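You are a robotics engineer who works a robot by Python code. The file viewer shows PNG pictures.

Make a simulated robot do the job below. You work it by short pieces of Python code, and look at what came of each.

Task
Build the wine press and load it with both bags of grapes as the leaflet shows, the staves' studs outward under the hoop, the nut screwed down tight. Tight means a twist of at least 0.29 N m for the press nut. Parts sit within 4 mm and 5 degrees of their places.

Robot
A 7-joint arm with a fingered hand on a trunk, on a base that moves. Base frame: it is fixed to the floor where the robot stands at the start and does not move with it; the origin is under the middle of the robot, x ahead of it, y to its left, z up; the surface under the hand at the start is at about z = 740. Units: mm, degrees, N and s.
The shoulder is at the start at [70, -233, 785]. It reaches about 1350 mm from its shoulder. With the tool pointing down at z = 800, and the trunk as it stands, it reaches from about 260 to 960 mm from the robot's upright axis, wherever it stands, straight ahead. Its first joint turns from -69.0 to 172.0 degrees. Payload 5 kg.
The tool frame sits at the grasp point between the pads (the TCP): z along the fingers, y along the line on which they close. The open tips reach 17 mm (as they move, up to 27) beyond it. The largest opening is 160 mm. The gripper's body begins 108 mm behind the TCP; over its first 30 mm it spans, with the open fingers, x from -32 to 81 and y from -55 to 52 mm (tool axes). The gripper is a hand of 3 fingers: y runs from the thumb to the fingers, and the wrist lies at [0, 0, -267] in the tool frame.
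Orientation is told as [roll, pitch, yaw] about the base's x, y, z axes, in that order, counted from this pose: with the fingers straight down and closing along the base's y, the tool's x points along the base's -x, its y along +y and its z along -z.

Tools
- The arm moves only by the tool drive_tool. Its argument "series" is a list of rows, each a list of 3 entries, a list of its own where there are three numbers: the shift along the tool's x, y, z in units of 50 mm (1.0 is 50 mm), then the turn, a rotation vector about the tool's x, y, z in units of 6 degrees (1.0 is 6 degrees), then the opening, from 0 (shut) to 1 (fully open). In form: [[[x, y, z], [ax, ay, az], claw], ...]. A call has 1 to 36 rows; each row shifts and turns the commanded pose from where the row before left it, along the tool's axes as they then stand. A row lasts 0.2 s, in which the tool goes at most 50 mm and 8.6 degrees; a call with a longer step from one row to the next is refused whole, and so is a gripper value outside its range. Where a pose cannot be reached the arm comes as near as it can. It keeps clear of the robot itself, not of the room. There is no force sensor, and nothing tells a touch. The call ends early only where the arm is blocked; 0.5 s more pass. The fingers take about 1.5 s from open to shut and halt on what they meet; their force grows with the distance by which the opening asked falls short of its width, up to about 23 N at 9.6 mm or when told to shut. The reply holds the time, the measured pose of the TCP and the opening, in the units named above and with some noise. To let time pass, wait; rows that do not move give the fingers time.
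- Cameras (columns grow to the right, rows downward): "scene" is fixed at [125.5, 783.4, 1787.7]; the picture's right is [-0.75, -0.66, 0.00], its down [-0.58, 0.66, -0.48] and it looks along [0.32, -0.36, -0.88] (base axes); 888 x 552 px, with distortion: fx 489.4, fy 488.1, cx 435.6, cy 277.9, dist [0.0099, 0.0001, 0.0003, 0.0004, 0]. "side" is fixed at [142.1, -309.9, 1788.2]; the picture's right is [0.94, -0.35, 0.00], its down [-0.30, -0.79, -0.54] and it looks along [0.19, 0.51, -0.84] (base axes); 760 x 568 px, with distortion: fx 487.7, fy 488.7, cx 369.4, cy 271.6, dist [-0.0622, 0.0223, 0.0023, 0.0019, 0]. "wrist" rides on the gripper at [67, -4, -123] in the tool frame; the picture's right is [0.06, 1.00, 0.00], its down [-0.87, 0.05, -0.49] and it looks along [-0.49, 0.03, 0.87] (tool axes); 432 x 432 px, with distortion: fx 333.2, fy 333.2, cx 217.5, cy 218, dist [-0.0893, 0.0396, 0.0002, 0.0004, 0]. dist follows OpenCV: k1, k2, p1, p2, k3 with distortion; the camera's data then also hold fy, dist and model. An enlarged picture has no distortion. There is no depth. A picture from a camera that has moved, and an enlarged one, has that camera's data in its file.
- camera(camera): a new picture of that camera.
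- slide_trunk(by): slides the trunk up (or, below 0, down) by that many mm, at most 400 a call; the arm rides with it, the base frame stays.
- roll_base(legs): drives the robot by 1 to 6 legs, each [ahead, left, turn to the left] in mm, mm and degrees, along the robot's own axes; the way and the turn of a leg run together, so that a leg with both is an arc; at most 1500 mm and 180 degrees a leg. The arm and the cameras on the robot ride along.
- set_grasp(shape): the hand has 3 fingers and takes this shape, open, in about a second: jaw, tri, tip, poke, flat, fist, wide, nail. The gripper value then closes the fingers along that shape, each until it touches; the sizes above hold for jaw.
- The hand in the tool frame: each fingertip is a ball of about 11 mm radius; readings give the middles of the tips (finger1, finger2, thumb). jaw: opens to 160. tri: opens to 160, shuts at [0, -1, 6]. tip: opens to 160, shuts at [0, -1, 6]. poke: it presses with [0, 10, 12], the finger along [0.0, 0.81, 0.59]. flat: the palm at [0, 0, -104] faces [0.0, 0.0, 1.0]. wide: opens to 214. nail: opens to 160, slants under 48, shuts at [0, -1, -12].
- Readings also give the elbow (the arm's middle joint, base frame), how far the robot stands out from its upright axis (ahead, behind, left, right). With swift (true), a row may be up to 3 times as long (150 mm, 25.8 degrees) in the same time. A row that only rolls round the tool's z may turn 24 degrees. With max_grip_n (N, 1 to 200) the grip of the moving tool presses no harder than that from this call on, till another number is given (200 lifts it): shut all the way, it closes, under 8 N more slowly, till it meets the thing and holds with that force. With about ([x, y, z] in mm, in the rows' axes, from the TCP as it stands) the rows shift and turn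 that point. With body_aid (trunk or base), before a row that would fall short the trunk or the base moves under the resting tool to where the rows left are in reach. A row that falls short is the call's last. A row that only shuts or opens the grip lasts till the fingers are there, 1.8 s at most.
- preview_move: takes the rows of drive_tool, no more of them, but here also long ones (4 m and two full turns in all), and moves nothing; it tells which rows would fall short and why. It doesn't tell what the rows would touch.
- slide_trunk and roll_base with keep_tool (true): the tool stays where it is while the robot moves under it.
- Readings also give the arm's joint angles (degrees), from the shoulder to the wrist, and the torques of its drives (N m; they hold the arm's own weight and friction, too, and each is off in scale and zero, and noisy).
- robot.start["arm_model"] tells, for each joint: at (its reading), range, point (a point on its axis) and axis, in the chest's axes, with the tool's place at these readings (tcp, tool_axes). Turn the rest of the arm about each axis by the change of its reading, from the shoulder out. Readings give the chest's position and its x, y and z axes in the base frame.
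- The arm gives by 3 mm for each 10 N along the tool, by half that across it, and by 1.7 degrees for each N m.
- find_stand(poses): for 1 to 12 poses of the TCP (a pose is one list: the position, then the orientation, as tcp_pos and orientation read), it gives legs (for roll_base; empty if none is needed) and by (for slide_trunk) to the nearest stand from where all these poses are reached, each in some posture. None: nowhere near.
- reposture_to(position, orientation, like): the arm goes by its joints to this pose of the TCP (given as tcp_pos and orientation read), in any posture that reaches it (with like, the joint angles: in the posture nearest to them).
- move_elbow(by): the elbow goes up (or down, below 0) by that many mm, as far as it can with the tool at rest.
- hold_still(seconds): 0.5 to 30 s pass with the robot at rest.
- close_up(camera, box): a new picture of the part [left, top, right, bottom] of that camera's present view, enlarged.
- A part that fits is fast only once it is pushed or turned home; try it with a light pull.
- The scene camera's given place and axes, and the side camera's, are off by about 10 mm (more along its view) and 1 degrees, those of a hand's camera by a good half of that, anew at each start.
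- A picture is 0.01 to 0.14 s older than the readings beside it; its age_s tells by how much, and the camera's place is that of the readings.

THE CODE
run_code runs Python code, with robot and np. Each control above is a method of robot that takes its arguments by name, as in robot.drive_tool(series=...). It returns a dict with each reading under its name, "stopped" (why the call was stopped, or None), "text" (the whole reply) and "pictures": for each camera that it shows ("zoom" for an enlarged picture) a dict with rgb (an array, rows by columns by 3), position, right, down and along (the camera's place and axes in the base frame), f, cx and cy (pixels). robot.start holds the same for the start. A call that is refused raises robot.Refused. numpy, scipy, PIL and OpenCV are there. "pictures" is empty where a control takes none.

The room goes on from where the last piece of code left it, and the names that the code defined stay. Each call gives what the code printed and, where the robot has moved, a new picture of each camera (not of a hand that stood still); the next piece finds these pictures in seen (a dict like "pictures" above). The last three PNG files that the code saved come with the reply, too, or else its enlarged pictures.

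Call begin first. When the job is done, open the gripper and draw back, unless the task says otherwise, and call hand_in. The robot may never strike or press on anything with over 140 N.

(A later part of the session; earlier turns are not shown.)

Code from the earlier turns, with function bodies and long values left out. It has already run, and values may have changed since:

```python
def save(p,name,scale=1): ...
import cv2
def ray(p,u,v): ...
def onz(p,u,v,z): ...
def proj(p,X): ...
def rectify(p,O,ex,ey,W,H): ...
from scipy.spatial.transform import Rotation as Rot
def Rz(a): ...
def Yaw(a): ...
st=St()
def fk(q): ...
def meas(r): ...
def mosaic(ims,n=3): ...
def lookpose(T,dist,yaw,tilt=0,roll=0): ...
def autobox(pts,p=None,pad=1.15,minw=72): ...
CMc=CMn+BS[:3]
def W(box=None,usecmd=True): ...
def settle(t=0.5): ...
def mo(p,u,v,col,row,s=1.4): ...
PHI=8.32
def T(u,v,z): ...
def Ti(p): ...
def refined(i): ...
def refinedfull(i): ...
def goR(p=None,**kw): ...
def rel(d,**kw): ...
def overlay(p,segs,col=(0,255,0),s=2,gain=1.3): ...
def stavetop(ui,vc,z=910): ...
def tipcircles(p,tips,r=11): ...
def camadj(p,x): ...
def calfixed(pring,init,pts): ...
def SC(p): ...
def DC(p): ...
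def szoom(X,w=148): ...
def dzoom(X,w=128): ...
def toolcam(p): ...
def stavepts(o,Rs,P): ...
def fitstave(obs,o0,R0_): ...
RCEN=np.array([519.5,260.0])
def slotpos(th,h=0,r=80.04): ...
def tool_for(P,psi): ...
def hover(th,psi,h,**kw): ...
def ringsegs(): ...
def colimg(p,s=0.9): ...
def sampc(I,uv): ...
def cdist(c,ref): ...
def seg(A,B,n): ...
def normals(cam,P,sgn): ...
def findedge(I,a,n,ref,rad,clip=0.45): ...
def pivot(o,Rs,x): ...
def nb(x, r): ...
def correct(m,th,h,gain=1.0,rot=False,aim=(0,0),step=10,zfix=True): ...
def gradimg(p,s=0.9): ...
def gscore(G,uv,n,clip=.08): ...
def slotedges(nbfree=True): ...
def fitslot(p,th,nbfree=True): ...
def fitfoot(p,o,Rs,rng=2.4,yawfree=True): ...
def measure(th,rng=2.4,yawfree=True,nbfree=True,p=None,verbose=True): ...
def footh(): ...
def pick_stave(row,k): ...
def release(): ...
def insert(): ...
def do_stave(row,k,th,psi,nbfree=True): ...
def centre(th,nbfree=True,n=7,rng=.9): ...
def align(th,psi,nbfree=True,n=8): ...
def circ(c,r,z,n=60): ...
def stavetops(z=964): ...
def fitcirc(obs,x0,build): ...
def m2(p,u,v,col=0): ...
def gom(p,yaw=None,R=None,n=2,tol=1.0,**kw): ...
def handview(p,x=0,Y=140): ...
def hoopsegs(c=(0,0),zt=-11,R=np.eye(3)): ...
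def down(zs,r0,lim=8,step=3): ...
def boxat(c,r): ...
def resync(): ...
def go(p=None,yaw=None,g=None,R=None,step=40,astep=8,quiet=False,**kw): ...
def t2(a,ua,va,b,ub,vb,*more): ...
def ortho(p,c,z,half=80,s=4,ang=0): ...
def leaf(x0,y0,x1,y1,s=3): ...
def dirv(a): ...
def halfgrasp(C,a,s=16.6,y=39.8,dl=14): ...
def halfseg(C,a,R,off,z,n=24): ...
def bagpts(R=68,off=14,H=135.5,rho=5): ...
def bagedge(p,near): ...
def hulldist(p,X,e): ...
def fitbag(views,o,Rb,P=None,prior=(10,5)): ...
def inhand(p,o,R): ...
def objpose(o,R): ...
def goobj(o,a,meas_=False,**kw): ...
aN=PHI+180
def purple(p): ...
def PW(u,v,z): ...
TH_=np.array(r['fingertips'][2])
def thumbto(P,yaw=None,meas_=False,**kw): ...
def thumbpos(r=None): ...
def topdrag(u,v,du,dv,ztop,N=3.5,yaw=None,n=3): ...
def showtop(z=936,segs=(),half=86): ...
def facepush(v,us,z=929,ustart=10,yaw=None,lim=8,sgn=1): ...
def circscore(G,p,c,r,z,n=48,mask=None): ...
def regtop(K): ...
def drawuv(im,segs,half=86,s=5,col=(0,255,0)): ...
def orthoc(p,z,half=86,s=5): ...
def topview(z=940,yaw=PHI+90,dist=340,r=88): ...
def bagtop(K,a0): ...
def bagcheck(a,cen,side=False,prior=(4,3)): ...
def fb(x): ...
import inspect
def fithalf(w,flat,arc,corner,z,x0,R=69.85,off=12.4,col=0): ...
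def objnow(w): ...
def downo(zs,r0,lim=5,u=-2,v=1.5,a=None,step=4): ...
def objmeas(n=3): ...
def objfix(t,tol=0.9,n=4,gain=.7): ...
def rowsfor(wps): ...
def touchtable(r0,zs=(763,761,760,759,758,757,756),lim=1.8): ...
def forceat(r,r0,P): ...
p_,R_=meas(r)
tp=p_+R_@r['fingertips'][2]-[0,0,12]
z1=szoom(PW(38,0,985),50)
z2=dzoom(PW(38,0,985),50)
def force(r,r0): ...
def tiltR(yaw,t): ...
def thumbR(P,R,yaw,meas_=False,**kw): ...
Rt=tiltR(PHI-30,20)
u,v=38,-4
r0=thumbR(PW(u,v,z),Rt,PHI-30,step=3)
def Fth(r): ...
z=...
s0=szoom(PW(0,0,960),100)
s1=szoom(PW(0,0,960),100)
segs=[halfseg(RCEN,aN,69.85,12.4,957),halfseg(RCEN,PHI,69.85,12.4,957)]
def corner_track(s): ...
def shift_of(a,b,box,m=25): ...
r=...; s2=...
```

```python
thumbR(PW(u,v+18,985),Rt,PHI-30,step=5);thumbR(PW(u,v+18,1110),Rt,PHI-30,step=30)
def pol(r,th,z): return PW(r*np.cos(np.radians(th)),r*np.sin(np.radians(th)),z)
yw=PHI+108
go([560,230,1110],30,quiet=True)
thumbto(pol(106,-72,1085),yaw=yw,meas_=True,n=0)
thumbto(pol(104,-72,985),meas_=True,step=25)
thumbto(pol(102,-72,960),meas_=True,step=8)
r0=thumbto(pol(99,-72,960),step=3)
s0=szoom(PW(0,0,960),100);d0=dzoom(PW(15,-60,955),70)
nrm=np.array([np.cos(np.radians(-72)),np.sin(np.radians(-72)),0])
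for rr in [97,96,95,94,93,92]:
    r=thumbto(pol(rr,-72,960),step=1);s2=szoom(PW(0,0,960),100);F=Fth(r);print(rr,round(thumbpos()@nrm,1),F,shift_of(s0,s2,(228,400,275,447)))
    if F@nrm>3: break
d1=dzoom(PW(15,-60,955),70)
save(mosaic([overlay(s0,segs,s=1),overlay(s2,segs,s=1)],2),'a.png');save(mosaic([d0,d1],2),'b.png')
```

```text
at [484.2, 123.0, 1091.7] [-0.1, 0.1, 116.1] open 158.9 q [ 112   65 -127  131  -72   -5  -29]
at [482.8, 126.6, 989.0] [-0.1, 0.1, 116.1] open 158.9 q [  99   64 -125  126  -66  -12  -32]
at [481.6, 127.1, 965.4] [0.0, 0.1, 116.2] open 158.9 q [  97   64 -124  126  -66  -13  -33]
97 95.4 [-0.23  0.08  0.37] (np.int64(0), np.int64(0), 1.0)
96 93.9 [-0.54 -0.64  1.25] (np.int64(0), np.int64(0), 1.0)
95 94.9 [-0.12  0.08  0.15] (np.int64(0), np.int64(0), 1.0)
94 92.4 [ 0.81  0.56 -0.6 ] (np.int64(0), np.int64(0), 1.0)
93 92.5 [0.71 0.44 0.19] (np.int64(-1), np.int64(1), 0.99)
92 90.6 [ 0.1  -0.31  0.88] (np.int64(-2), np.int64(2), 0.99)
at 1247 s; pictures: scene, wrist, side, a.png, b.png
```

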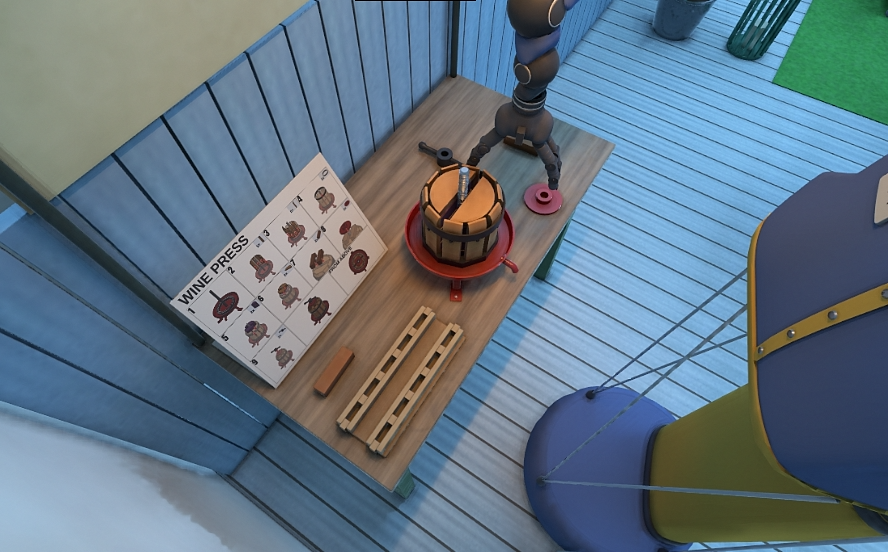

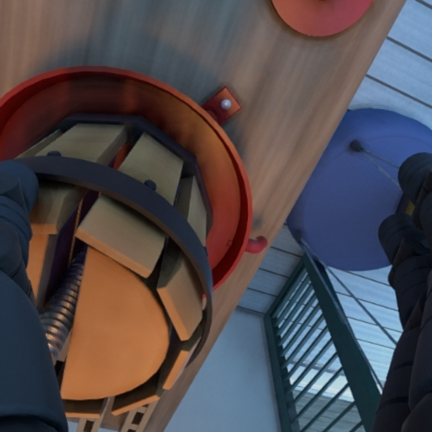

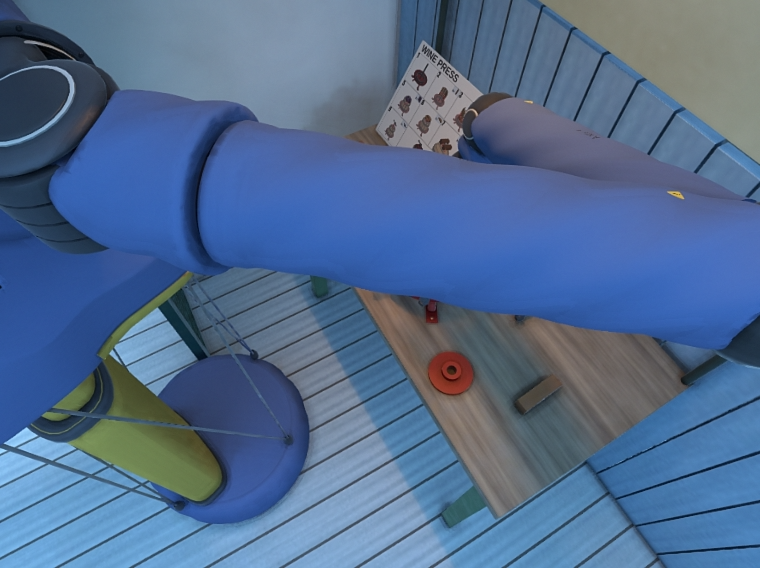

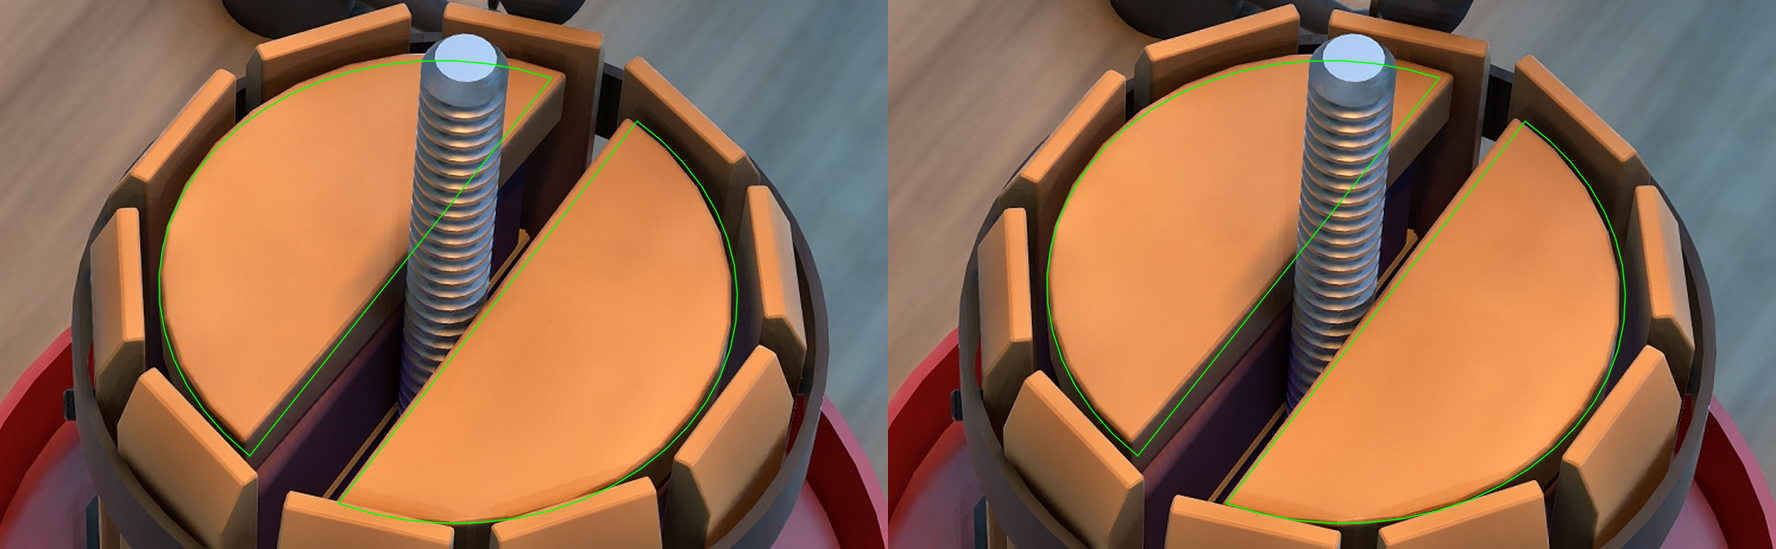

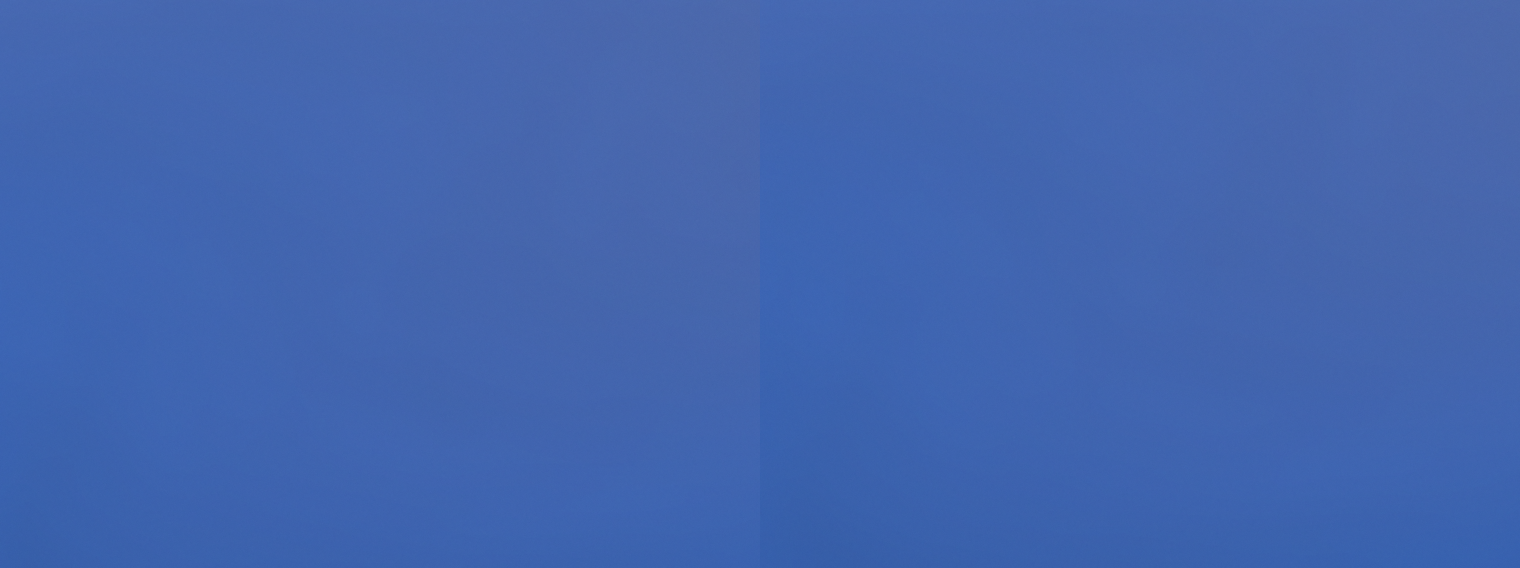

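```python
for rr in [91,90,89,88,87,86]:
    r=thumbto(pol(rr,-72,960),step=1);s2=szoom(PW(0,0,960),100);F=Fth(r);sh=shift_of(s0,s2,(228,400,275,447));print(rr,round(thumbpos()@nrm,1),F,sh)
    if F@nrm>3 or np.hypot(*sh[:2])>12.5: break
thumbto(pol(102,-72,960),step=1.5);s3=szoom(PW(0,0,960),100);print(shift_of(s0,s3,(228,400,275,447)))
save(mosaic([overlay(s2,segs,s=1),overlay(s3,segs,s=1)],2),'a.png')
thumbto(pol(106,-72,1000),step=15)
K=topview(957)
im=orthoc(K,957);drawuv(im,segs);save(im,'b.png')
```

```text
91 90.1 [-0.06 -0.53  0.14] (np.int64(-3), np.int64(2), 0.99)
90 89.8 [ 0.11 -0.35  0.71] (np.int64(-4), np.int64(3), 1.0)
89 89.9 [-0.17 -0.64  0.97] (np.int64(-6), np.int64(3), 0.99)
88 86.4 [ 0.3  -1.19  0.09] (np.int64(-10), np.int64(5), 0.97)
87 85.9 [ 0.67 -2.74  1.3 ] (np.int64(-10), np.int64(5), 0.96)
86 86.4 [ 1.25 -3.89  1.54] (np.int64(-10), np.int64(5), 0.96)
(np.int64(-2), np.int64(-4), 0.8)
reg [1.6  0.25 0.  ]
at 1262 s; pictures: scene, wrist, side, a.png, b.png
```

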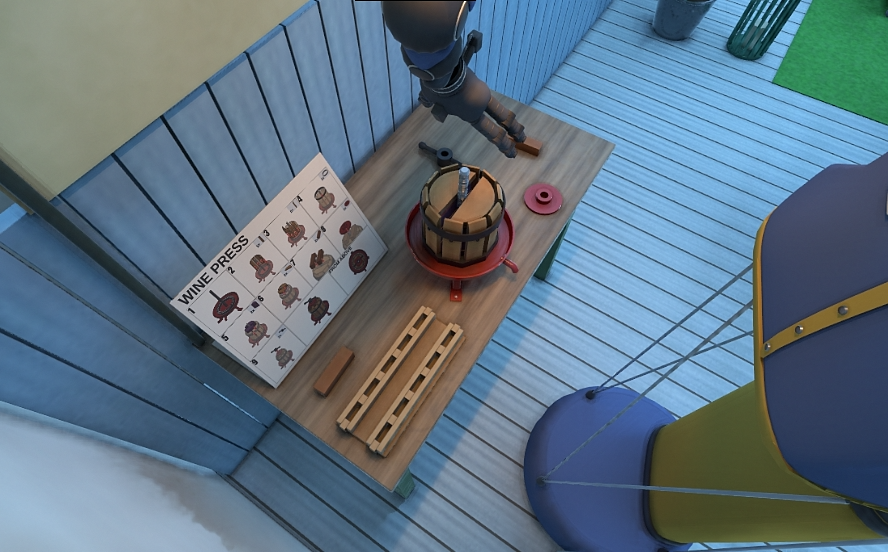

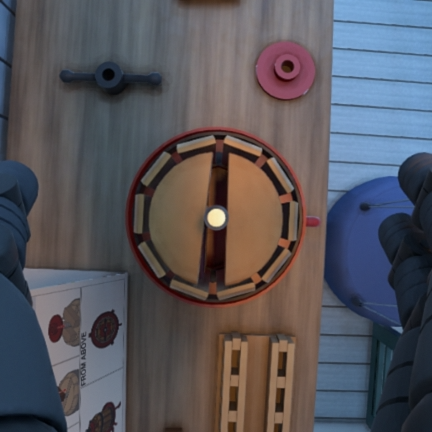

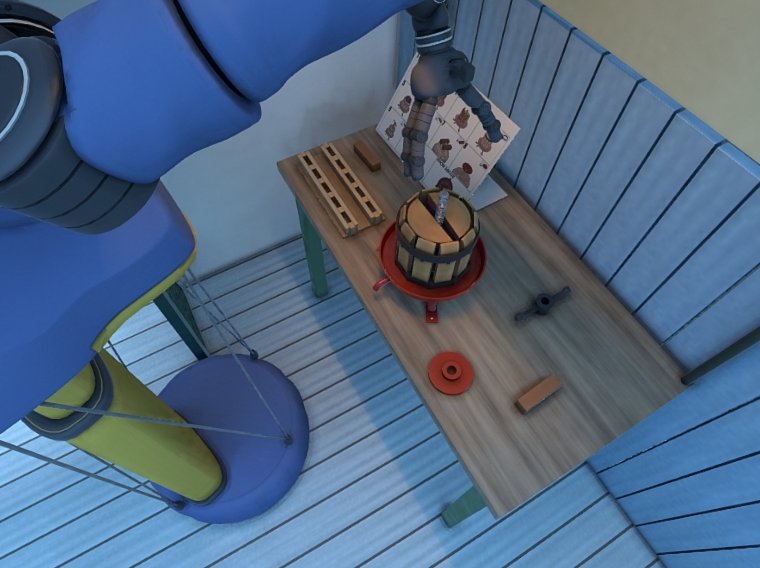

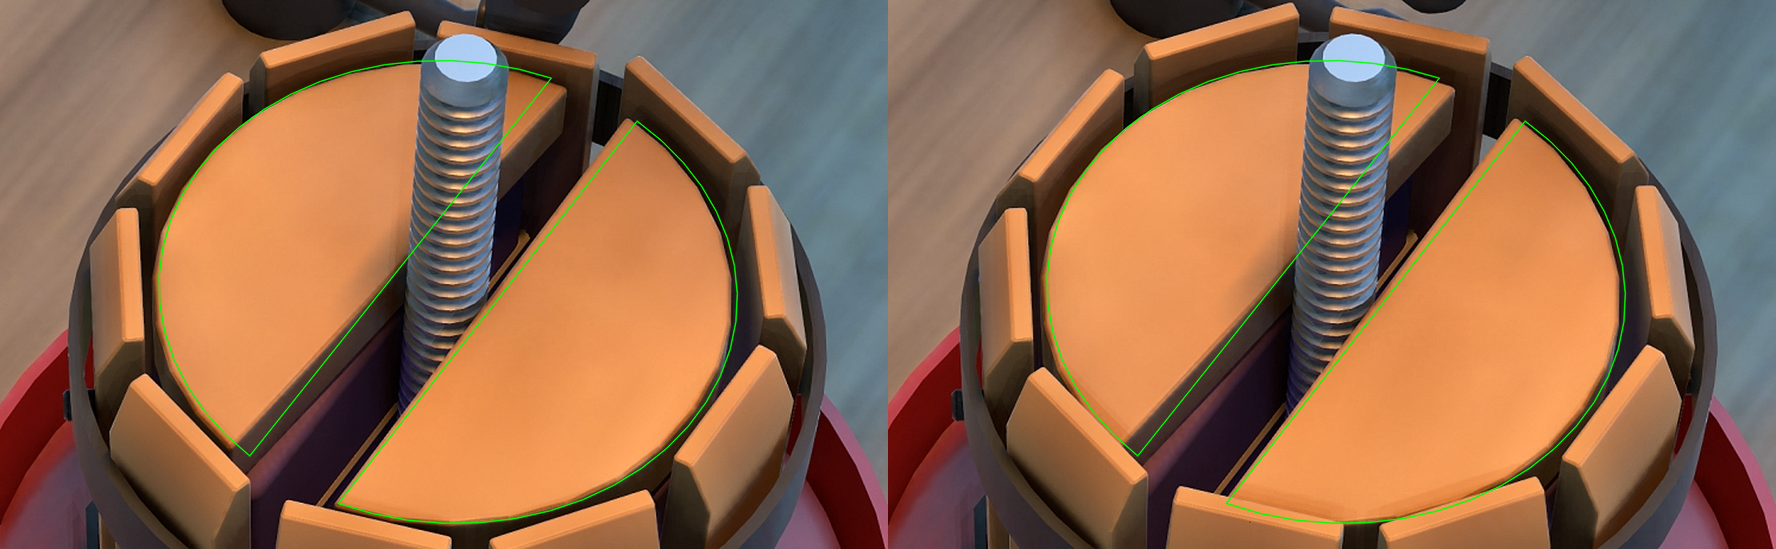

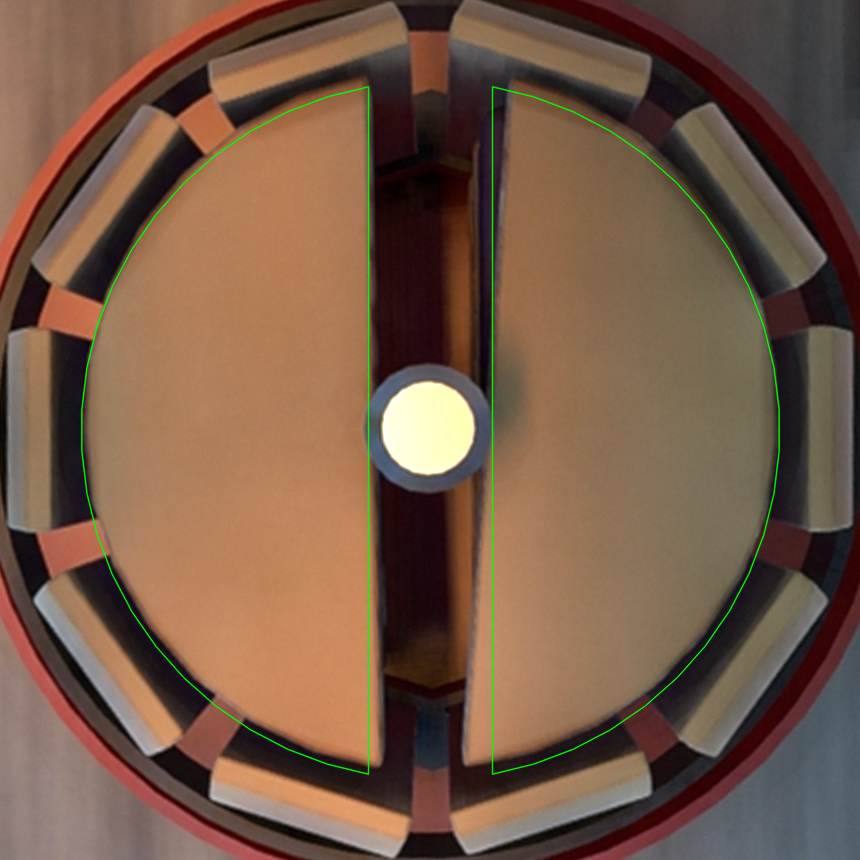

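```python
go([st.p[0],st.p[1],1120],PHI+120,quiet=True)
yw=PHI+180
thumbto(PW(-1,-52,1080),yaw=yw,meas_=True,n=0)
thumbto(PW(-1,-52,990),meas_=True,step=25)
thumbto(PW(-1,-52,975),meas_=True,step=5)
r0=thumbto(PW(-1,-52,972),step=2)
s0=szoom(PW(0,0,960),100)
z=972
for i in range(8):
    z-=1;r=thumbto(PW(-1,-52,z));F=Fth(r);print(z,thumbpos(),F)
    if F[2]>1.6 or thumbpos()[2]<965.8: break
s1=szoom(PW(0,0,960),100)
save(mosaic([overlay(s0,segs,s=1),overlay(s1,segs,s=1)],2),'a.png')
```

```text
at [539.6, 117.8, 1084.8] [-0.2, 0.0, -171.9] open 158.9 q [ 112   65 -127  124  -71   -2 -108]
at [539.1, 118.1, 994.5] [-0.2, 0.0, -171.9] open 158.9 q [ 100   64 -125  119  -65   -9 -111]
at [539.6, 115.9, 980.7] [-0.2, 0.0, -171.9] open 158.9 q [  96   65 -121  118  -66  -10 -112]
971 [  0.24 -53.71 971.62] [-0.03 -0.47  0.39]
970 [ -0.76 -53.67 970.02] [ 0.13 -0.56  0.63]
969 [ -0.4  -52.61 967.92] [ 0.2   0.44 -1.1 ]
968 [ -1.09 -54.53 966.42] [ 0.23 -0.42  0.26]
967 [ -0.61 -53.98 965.88] [ 0.17 -0.98  1.17]
966 [ -0.68 -54.48 965.38] [ 0.25 -1.21  1.65]
at 1280 s; pictures: scene, wrist, side, a.png
```

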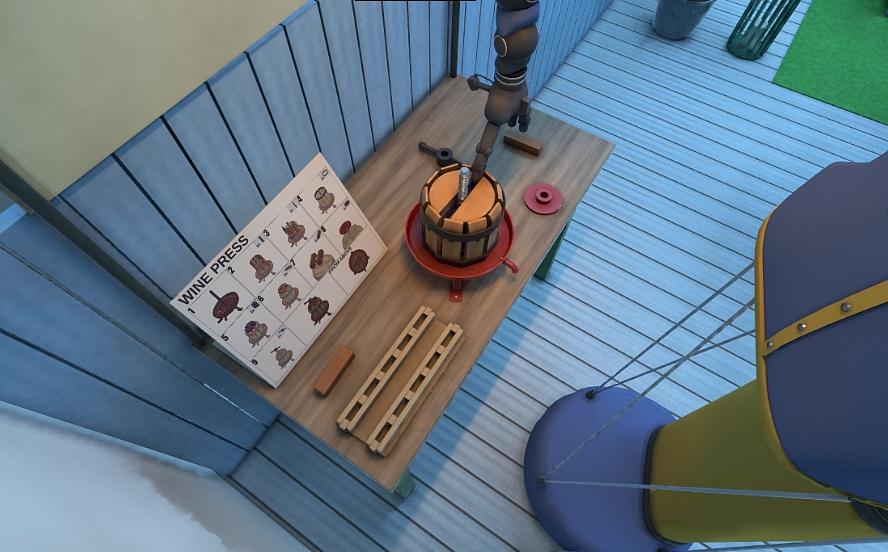

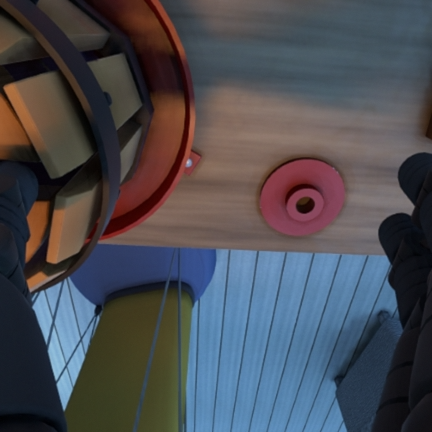

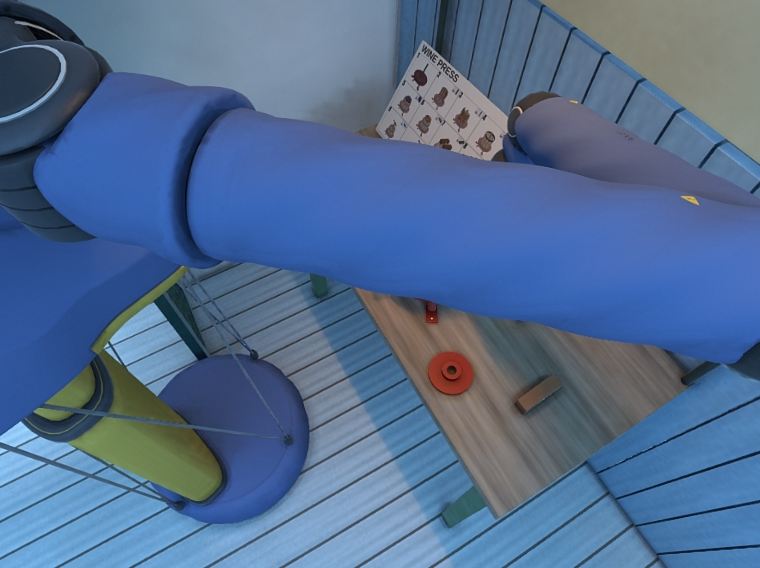

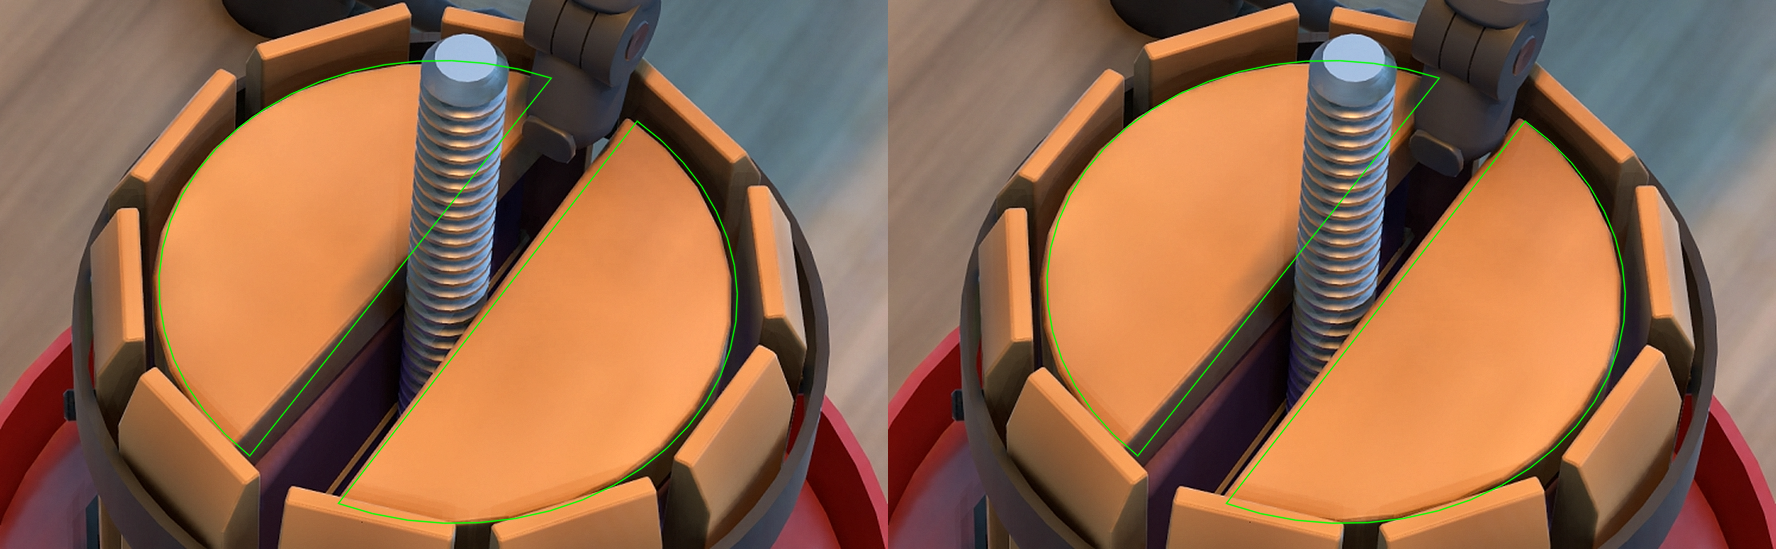

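```python
from scipy.ndimage import map_coordinates,gaussian_filter
def edge_u(s,vs,u0,u1,z=957,sign=1):
    g=gaussian_filter(s['rgb'].astype(float).sum(2),1);us=np.arange(u0,u1,0.1);out=[]
    for v_ in vs:
        pr=np.mean([map_coordinates(g,proj(s,[PW(a,v_+dv,z) for a in us]).T[::-1],order=1) for dv in (-2,-1,0,1,2)],0)
        out.append(us[np.argmax(sign*np.gradient(pr))])
    return np.round(out,1)
VS=[55,40,25,10]
def Bstate(s):
    e=edge_u(s,VS,9,22);k=np.polyfit(VS,e,1);return e,round(-np.degrees(np.arctan(k[0])),1),round(k[1],1)
print(Bstate(s1))
for k in range(1,8):
    r=thumbto(PW(-1+k*0.9,-52,z),step=1);s2=szoom(PW(0,0,960),100);B=Bstate(s2);print(k,thumbpos(),Fth(r),B)
    if B[1]>Bstate(s1)[1]+2.6 or np.linalg.norm(Fth(r))>5: break
thumbto(PW(-1+k*0.9-1,-52,985),step=4);thumbto(PW(0,-52,1080),step=30)
K=topview(957)
im=orthoc(K,957);drawuv(im,segs);save(im,'b.png')
```

```text
(array([15.5, 14.6, 13.8, 12.9]), np.float64(-3.3), np.float64(12.3))
1 [ -0.93 -54.14 965.88] [-0.22 -0.72  0.95] (array([15.2, 14.5, 13.7, 13. ]), np.float64(-2.8), np.float64(12.5))
2 [  0.41 -54.65 963.82] [ 0.09 -0.28  0.07] (array([14.9, 14.2, 13.6, 13.1]), np.float64(-2.3), np.float64(12.7))
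3 [  1.88 -54.25 965.28] [-0.06 -0.57  0.4 ] (array([14.7, 14.3, 14. , 13.7]), np.float64(-1.3), np.float64(13.5))
4 [  2.35 -53.81 964.78] [ 0.16  0.15 -0.38] (array([14.6, 14.5, 14.4, 14.4]), np.float64(-0.3), np.float64(14.3))
reg [1.63 0.   1.25]
at 1292 s; pictures: scene, wrist, side, b.png
```

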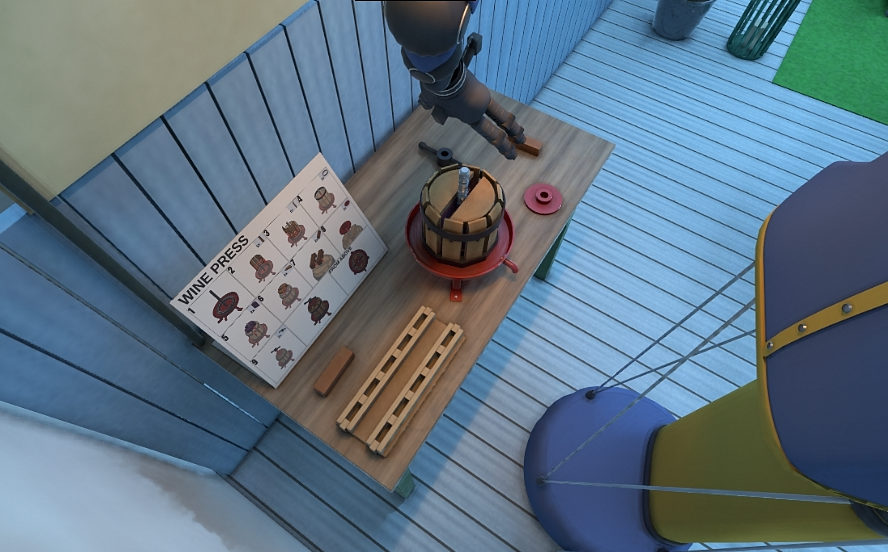

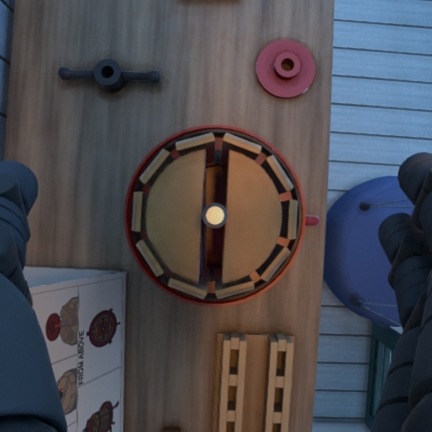

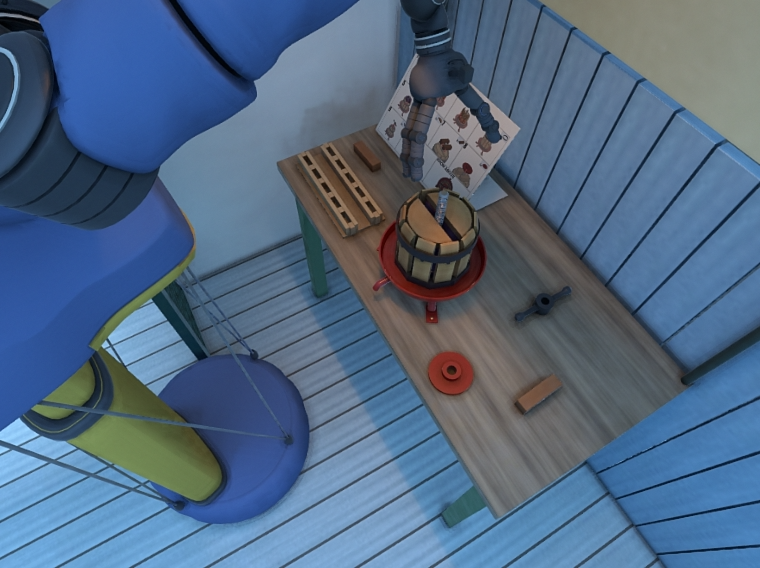

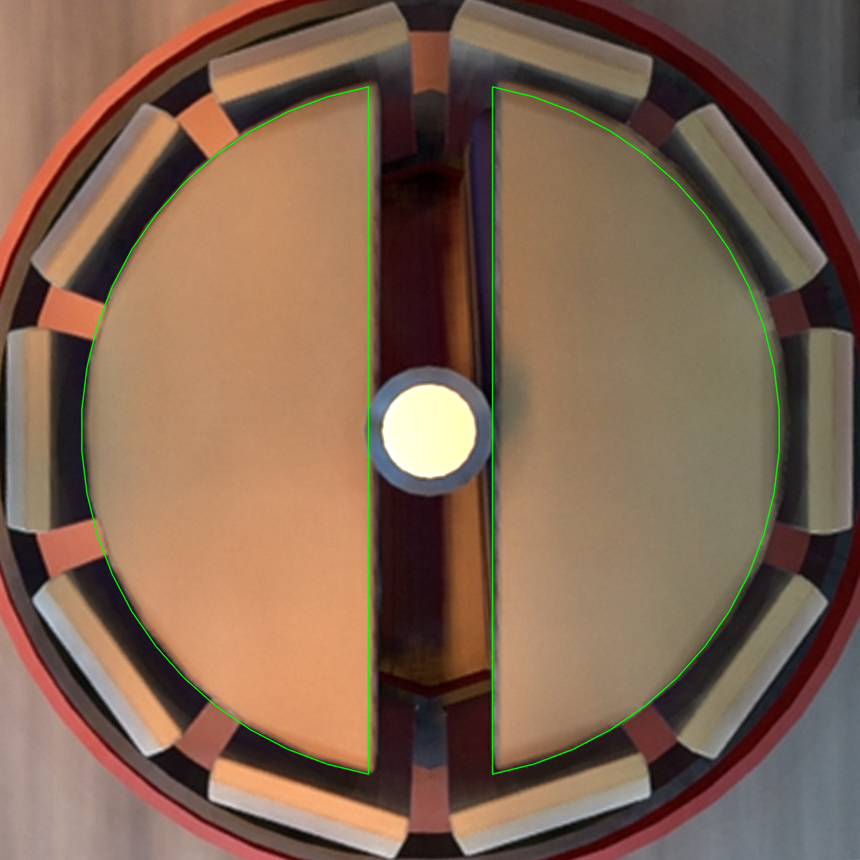

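```python
def gapview(K,z,s=8,hu=32,hv=80,gain=2.6):
    ex=Rz(PHI)@[1,0,0];ey=Rz(PHI)@[0,-1,0];O=np.array([*RCEN,z])-hu*ex-hv*ey
    im=rectify(K,O,2*hu*ex,2*hv*ey,2*hu*s,2*hv*s)[0].astype(float);im=np.clip(255*(im/255*gain)**0.7,0,255).astype(np.uint8)
    for a in (-12.8,12.8): cv2.line(im,(int((a+hu)*s),0),(int((a+hu)*s),2*hv*s),(0,255,0),1)
    return im
print(K['position'],Ti(K['position']-[*RCEN,0]))
outs=[]
for du in (0,-45,45):
    p_,R_=lookpose([*RCEN,940],330,PHI+90,29.5,1.7);c=p_+R_@CMc;p_[:2]-=c[:2]-PW(du,0,0)[:2];p_[2]=max(p_[2],1110);go(p_-st.off,PHI+90,R=R_,quiet=True);settle()
    k_=regtop(W(autobox(circ(RCEN,75,950),pad=1.04),usecmd=False));outs.append(k_)
save(mosaic([gapview(k_,930,s=7) for k_ in outs],3),'a.png')
```

```text
[ 520.28  260.52 1298.15] [   0.85    0.4  1298.15]
reg [ 1.62 -0.25 -0.25]
reg [0.96 0.5  0.75]
reg [ 1.35  0.75 -0.25]
at 1296 s; pictures: scene, wrist, side, a.png
```

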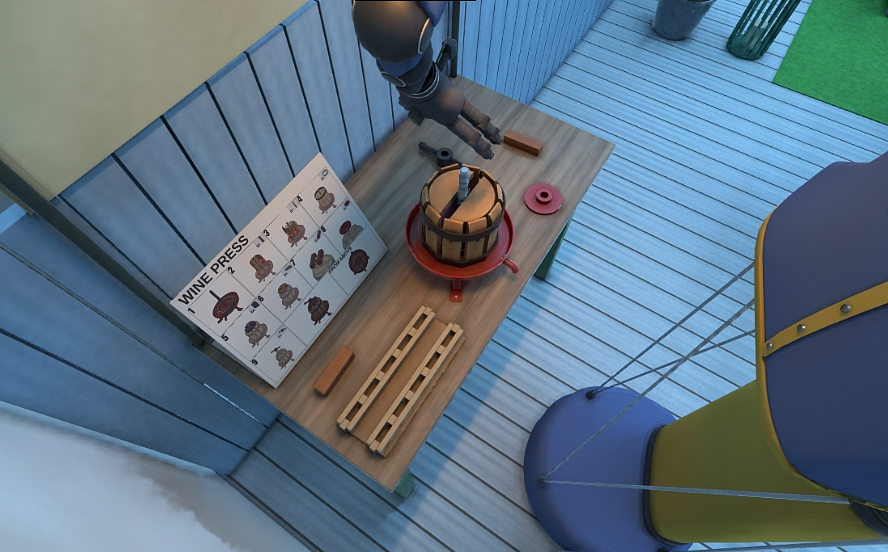

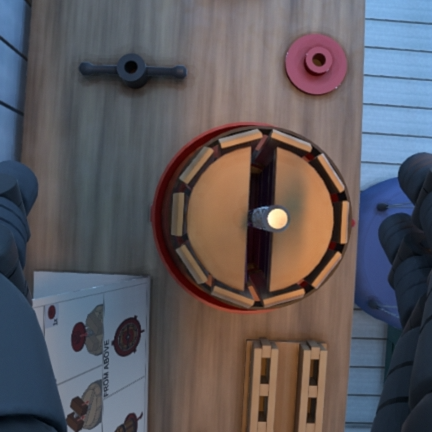

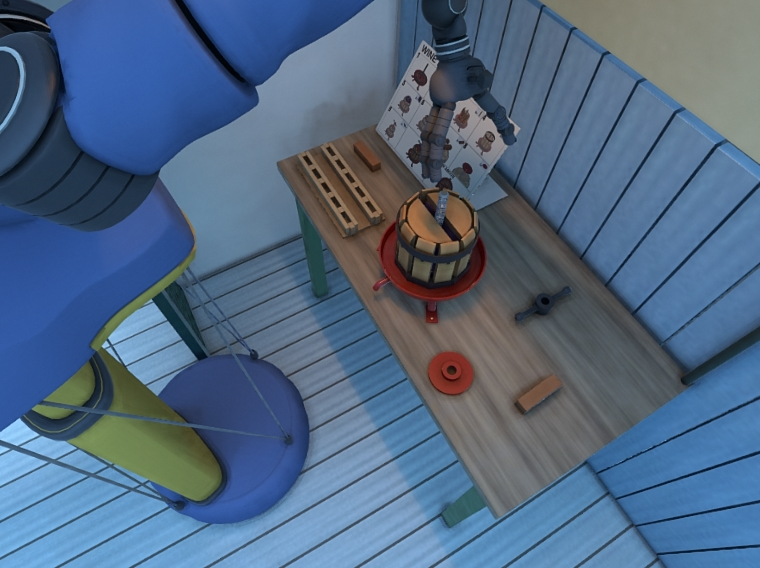

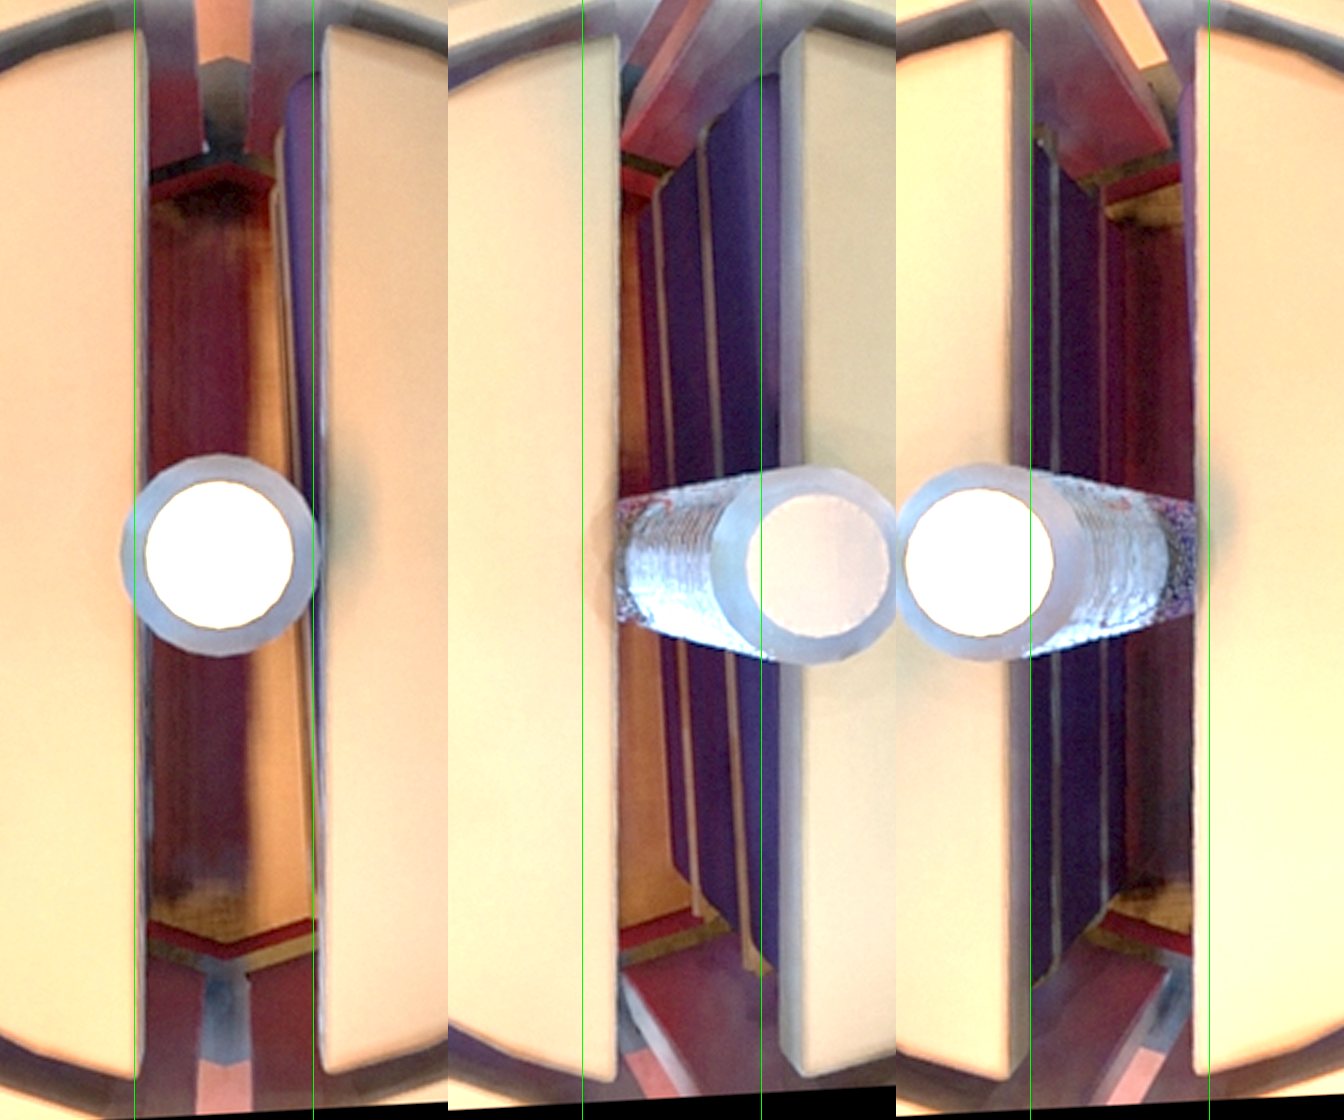

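```python
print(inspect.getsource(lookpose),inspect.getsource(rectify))
go([520,420,1120],PHI,quiet=True)
p_,R_=lookpose([715,470,810],330,PHI,0,0);print(p_)
p_[2]=max(p_[2],1000);go(p_,PHI,R=R_);settle()
w=W([0,0,432,432],usecmd=False);save(w,'a.png',2)
```

```text
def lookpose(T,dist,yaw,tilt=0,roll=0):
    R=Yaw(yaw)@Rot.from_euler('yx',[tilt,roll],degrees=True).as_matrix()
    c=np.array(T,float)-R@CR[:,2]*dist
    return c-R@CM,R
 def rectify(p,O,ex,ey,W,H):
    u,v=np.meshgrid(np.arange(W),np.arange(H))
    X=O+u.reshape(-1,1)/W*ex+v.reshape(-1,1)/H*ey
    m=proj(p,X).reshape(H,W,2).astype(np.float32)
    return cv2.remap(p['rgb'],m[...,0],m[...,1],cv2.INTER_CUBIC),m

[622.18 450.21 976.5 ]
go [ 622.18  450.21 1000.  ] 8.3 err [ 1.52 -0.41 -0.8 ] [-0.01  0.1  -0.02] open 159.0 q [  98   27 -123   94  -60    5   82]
at 1301 s; pictures: scene, wrist, side, a.png
```

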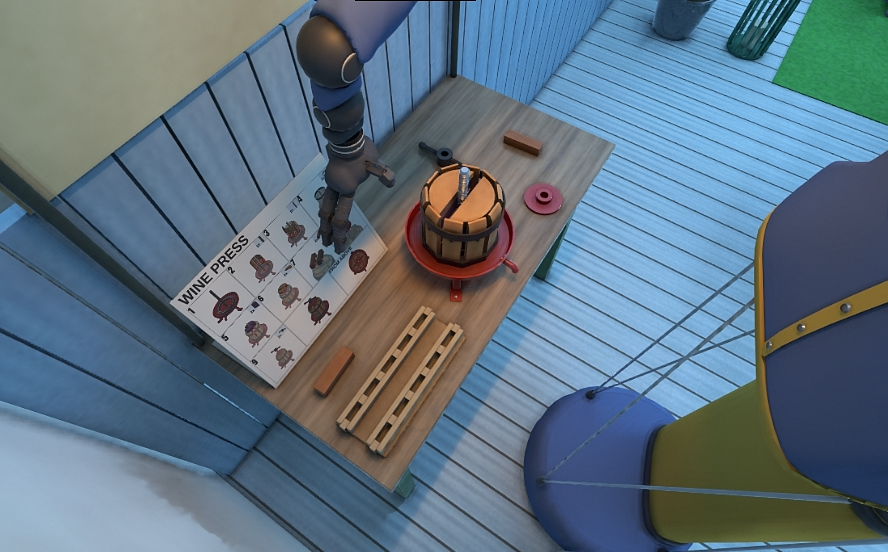

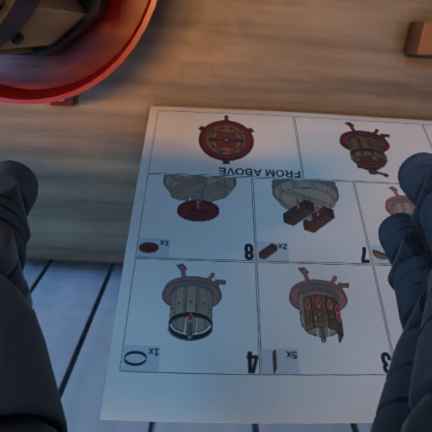

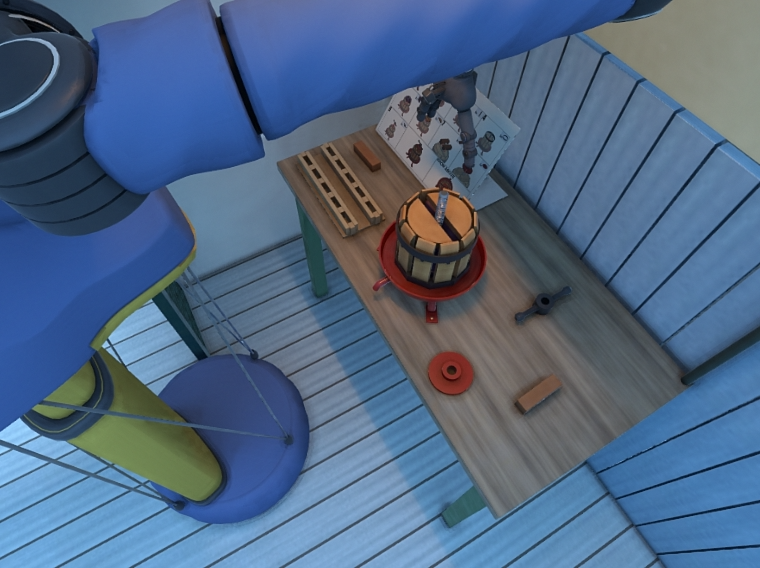

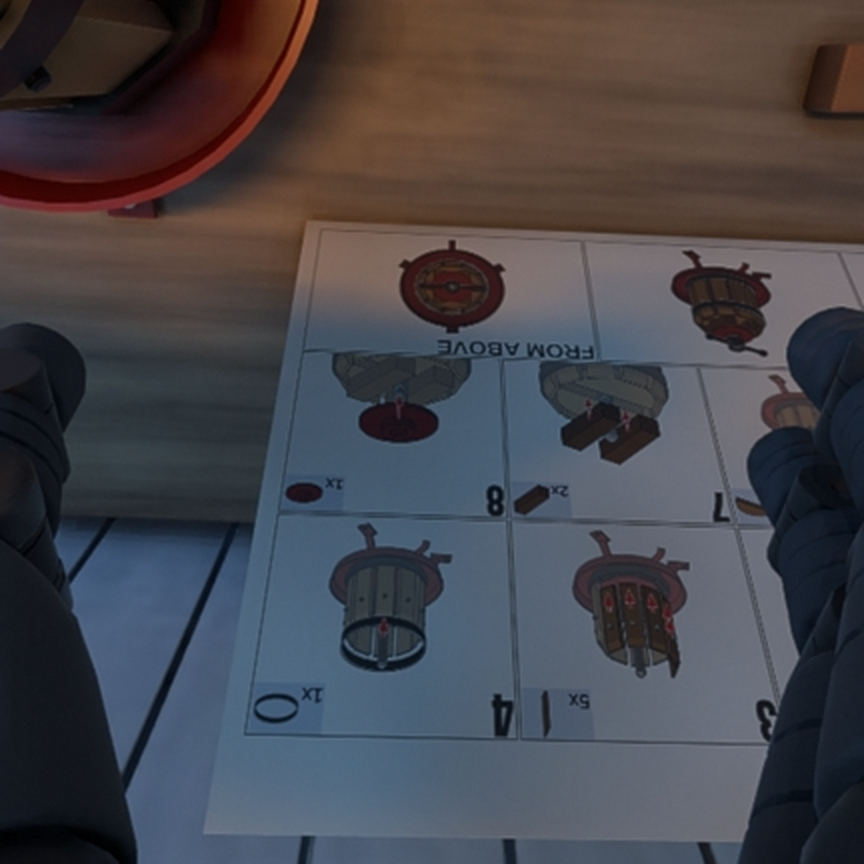

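```python
def bright(im,g=0.65,lo=None):
    x=im.astype(float);x=x/np.percentile(x,97);return np.clip(255*x**g,0,255).astype(np.uint8)
za=W([190,107,262,179],usecmd=False);zb=W([262,168,342,248],usecmd=False);zc=W([158,160,238,240],usecmd=False)
c0=onz(*m2(w,305,221),740);c1=onz(*m2(w,860,244),740);ey_=(c1-c0)/np.linalg.norm(c1-c0);up=np.array([798.28,407.39,1001.61])-c0;up-=ey_*(up@ey_);up/=np.linalg.norm(up)
nl=np.cross(ey_,up)
def onleaf(p,u,v):
    o,d=ray(p,u,v);return o+d*((c0-o)@nl)/(d@nl)
Cc=onleaf(*m2(w,452,286))
im=rectify(za,Cc+ey_*40+up*40,-80*ey_,-80*up,960,960)[0]
save(bright(im),'a.png');save(mosaic([bright(cv2.resize(z_['rgb'][::-1,::-1],None,fx=2,fy=2,interpolation=cv2.INTER_CUBIC)) for z_ in (zb,zc)],2),'b.png')
```

```text
at 1301 s; pictures: a.png, b.png
```

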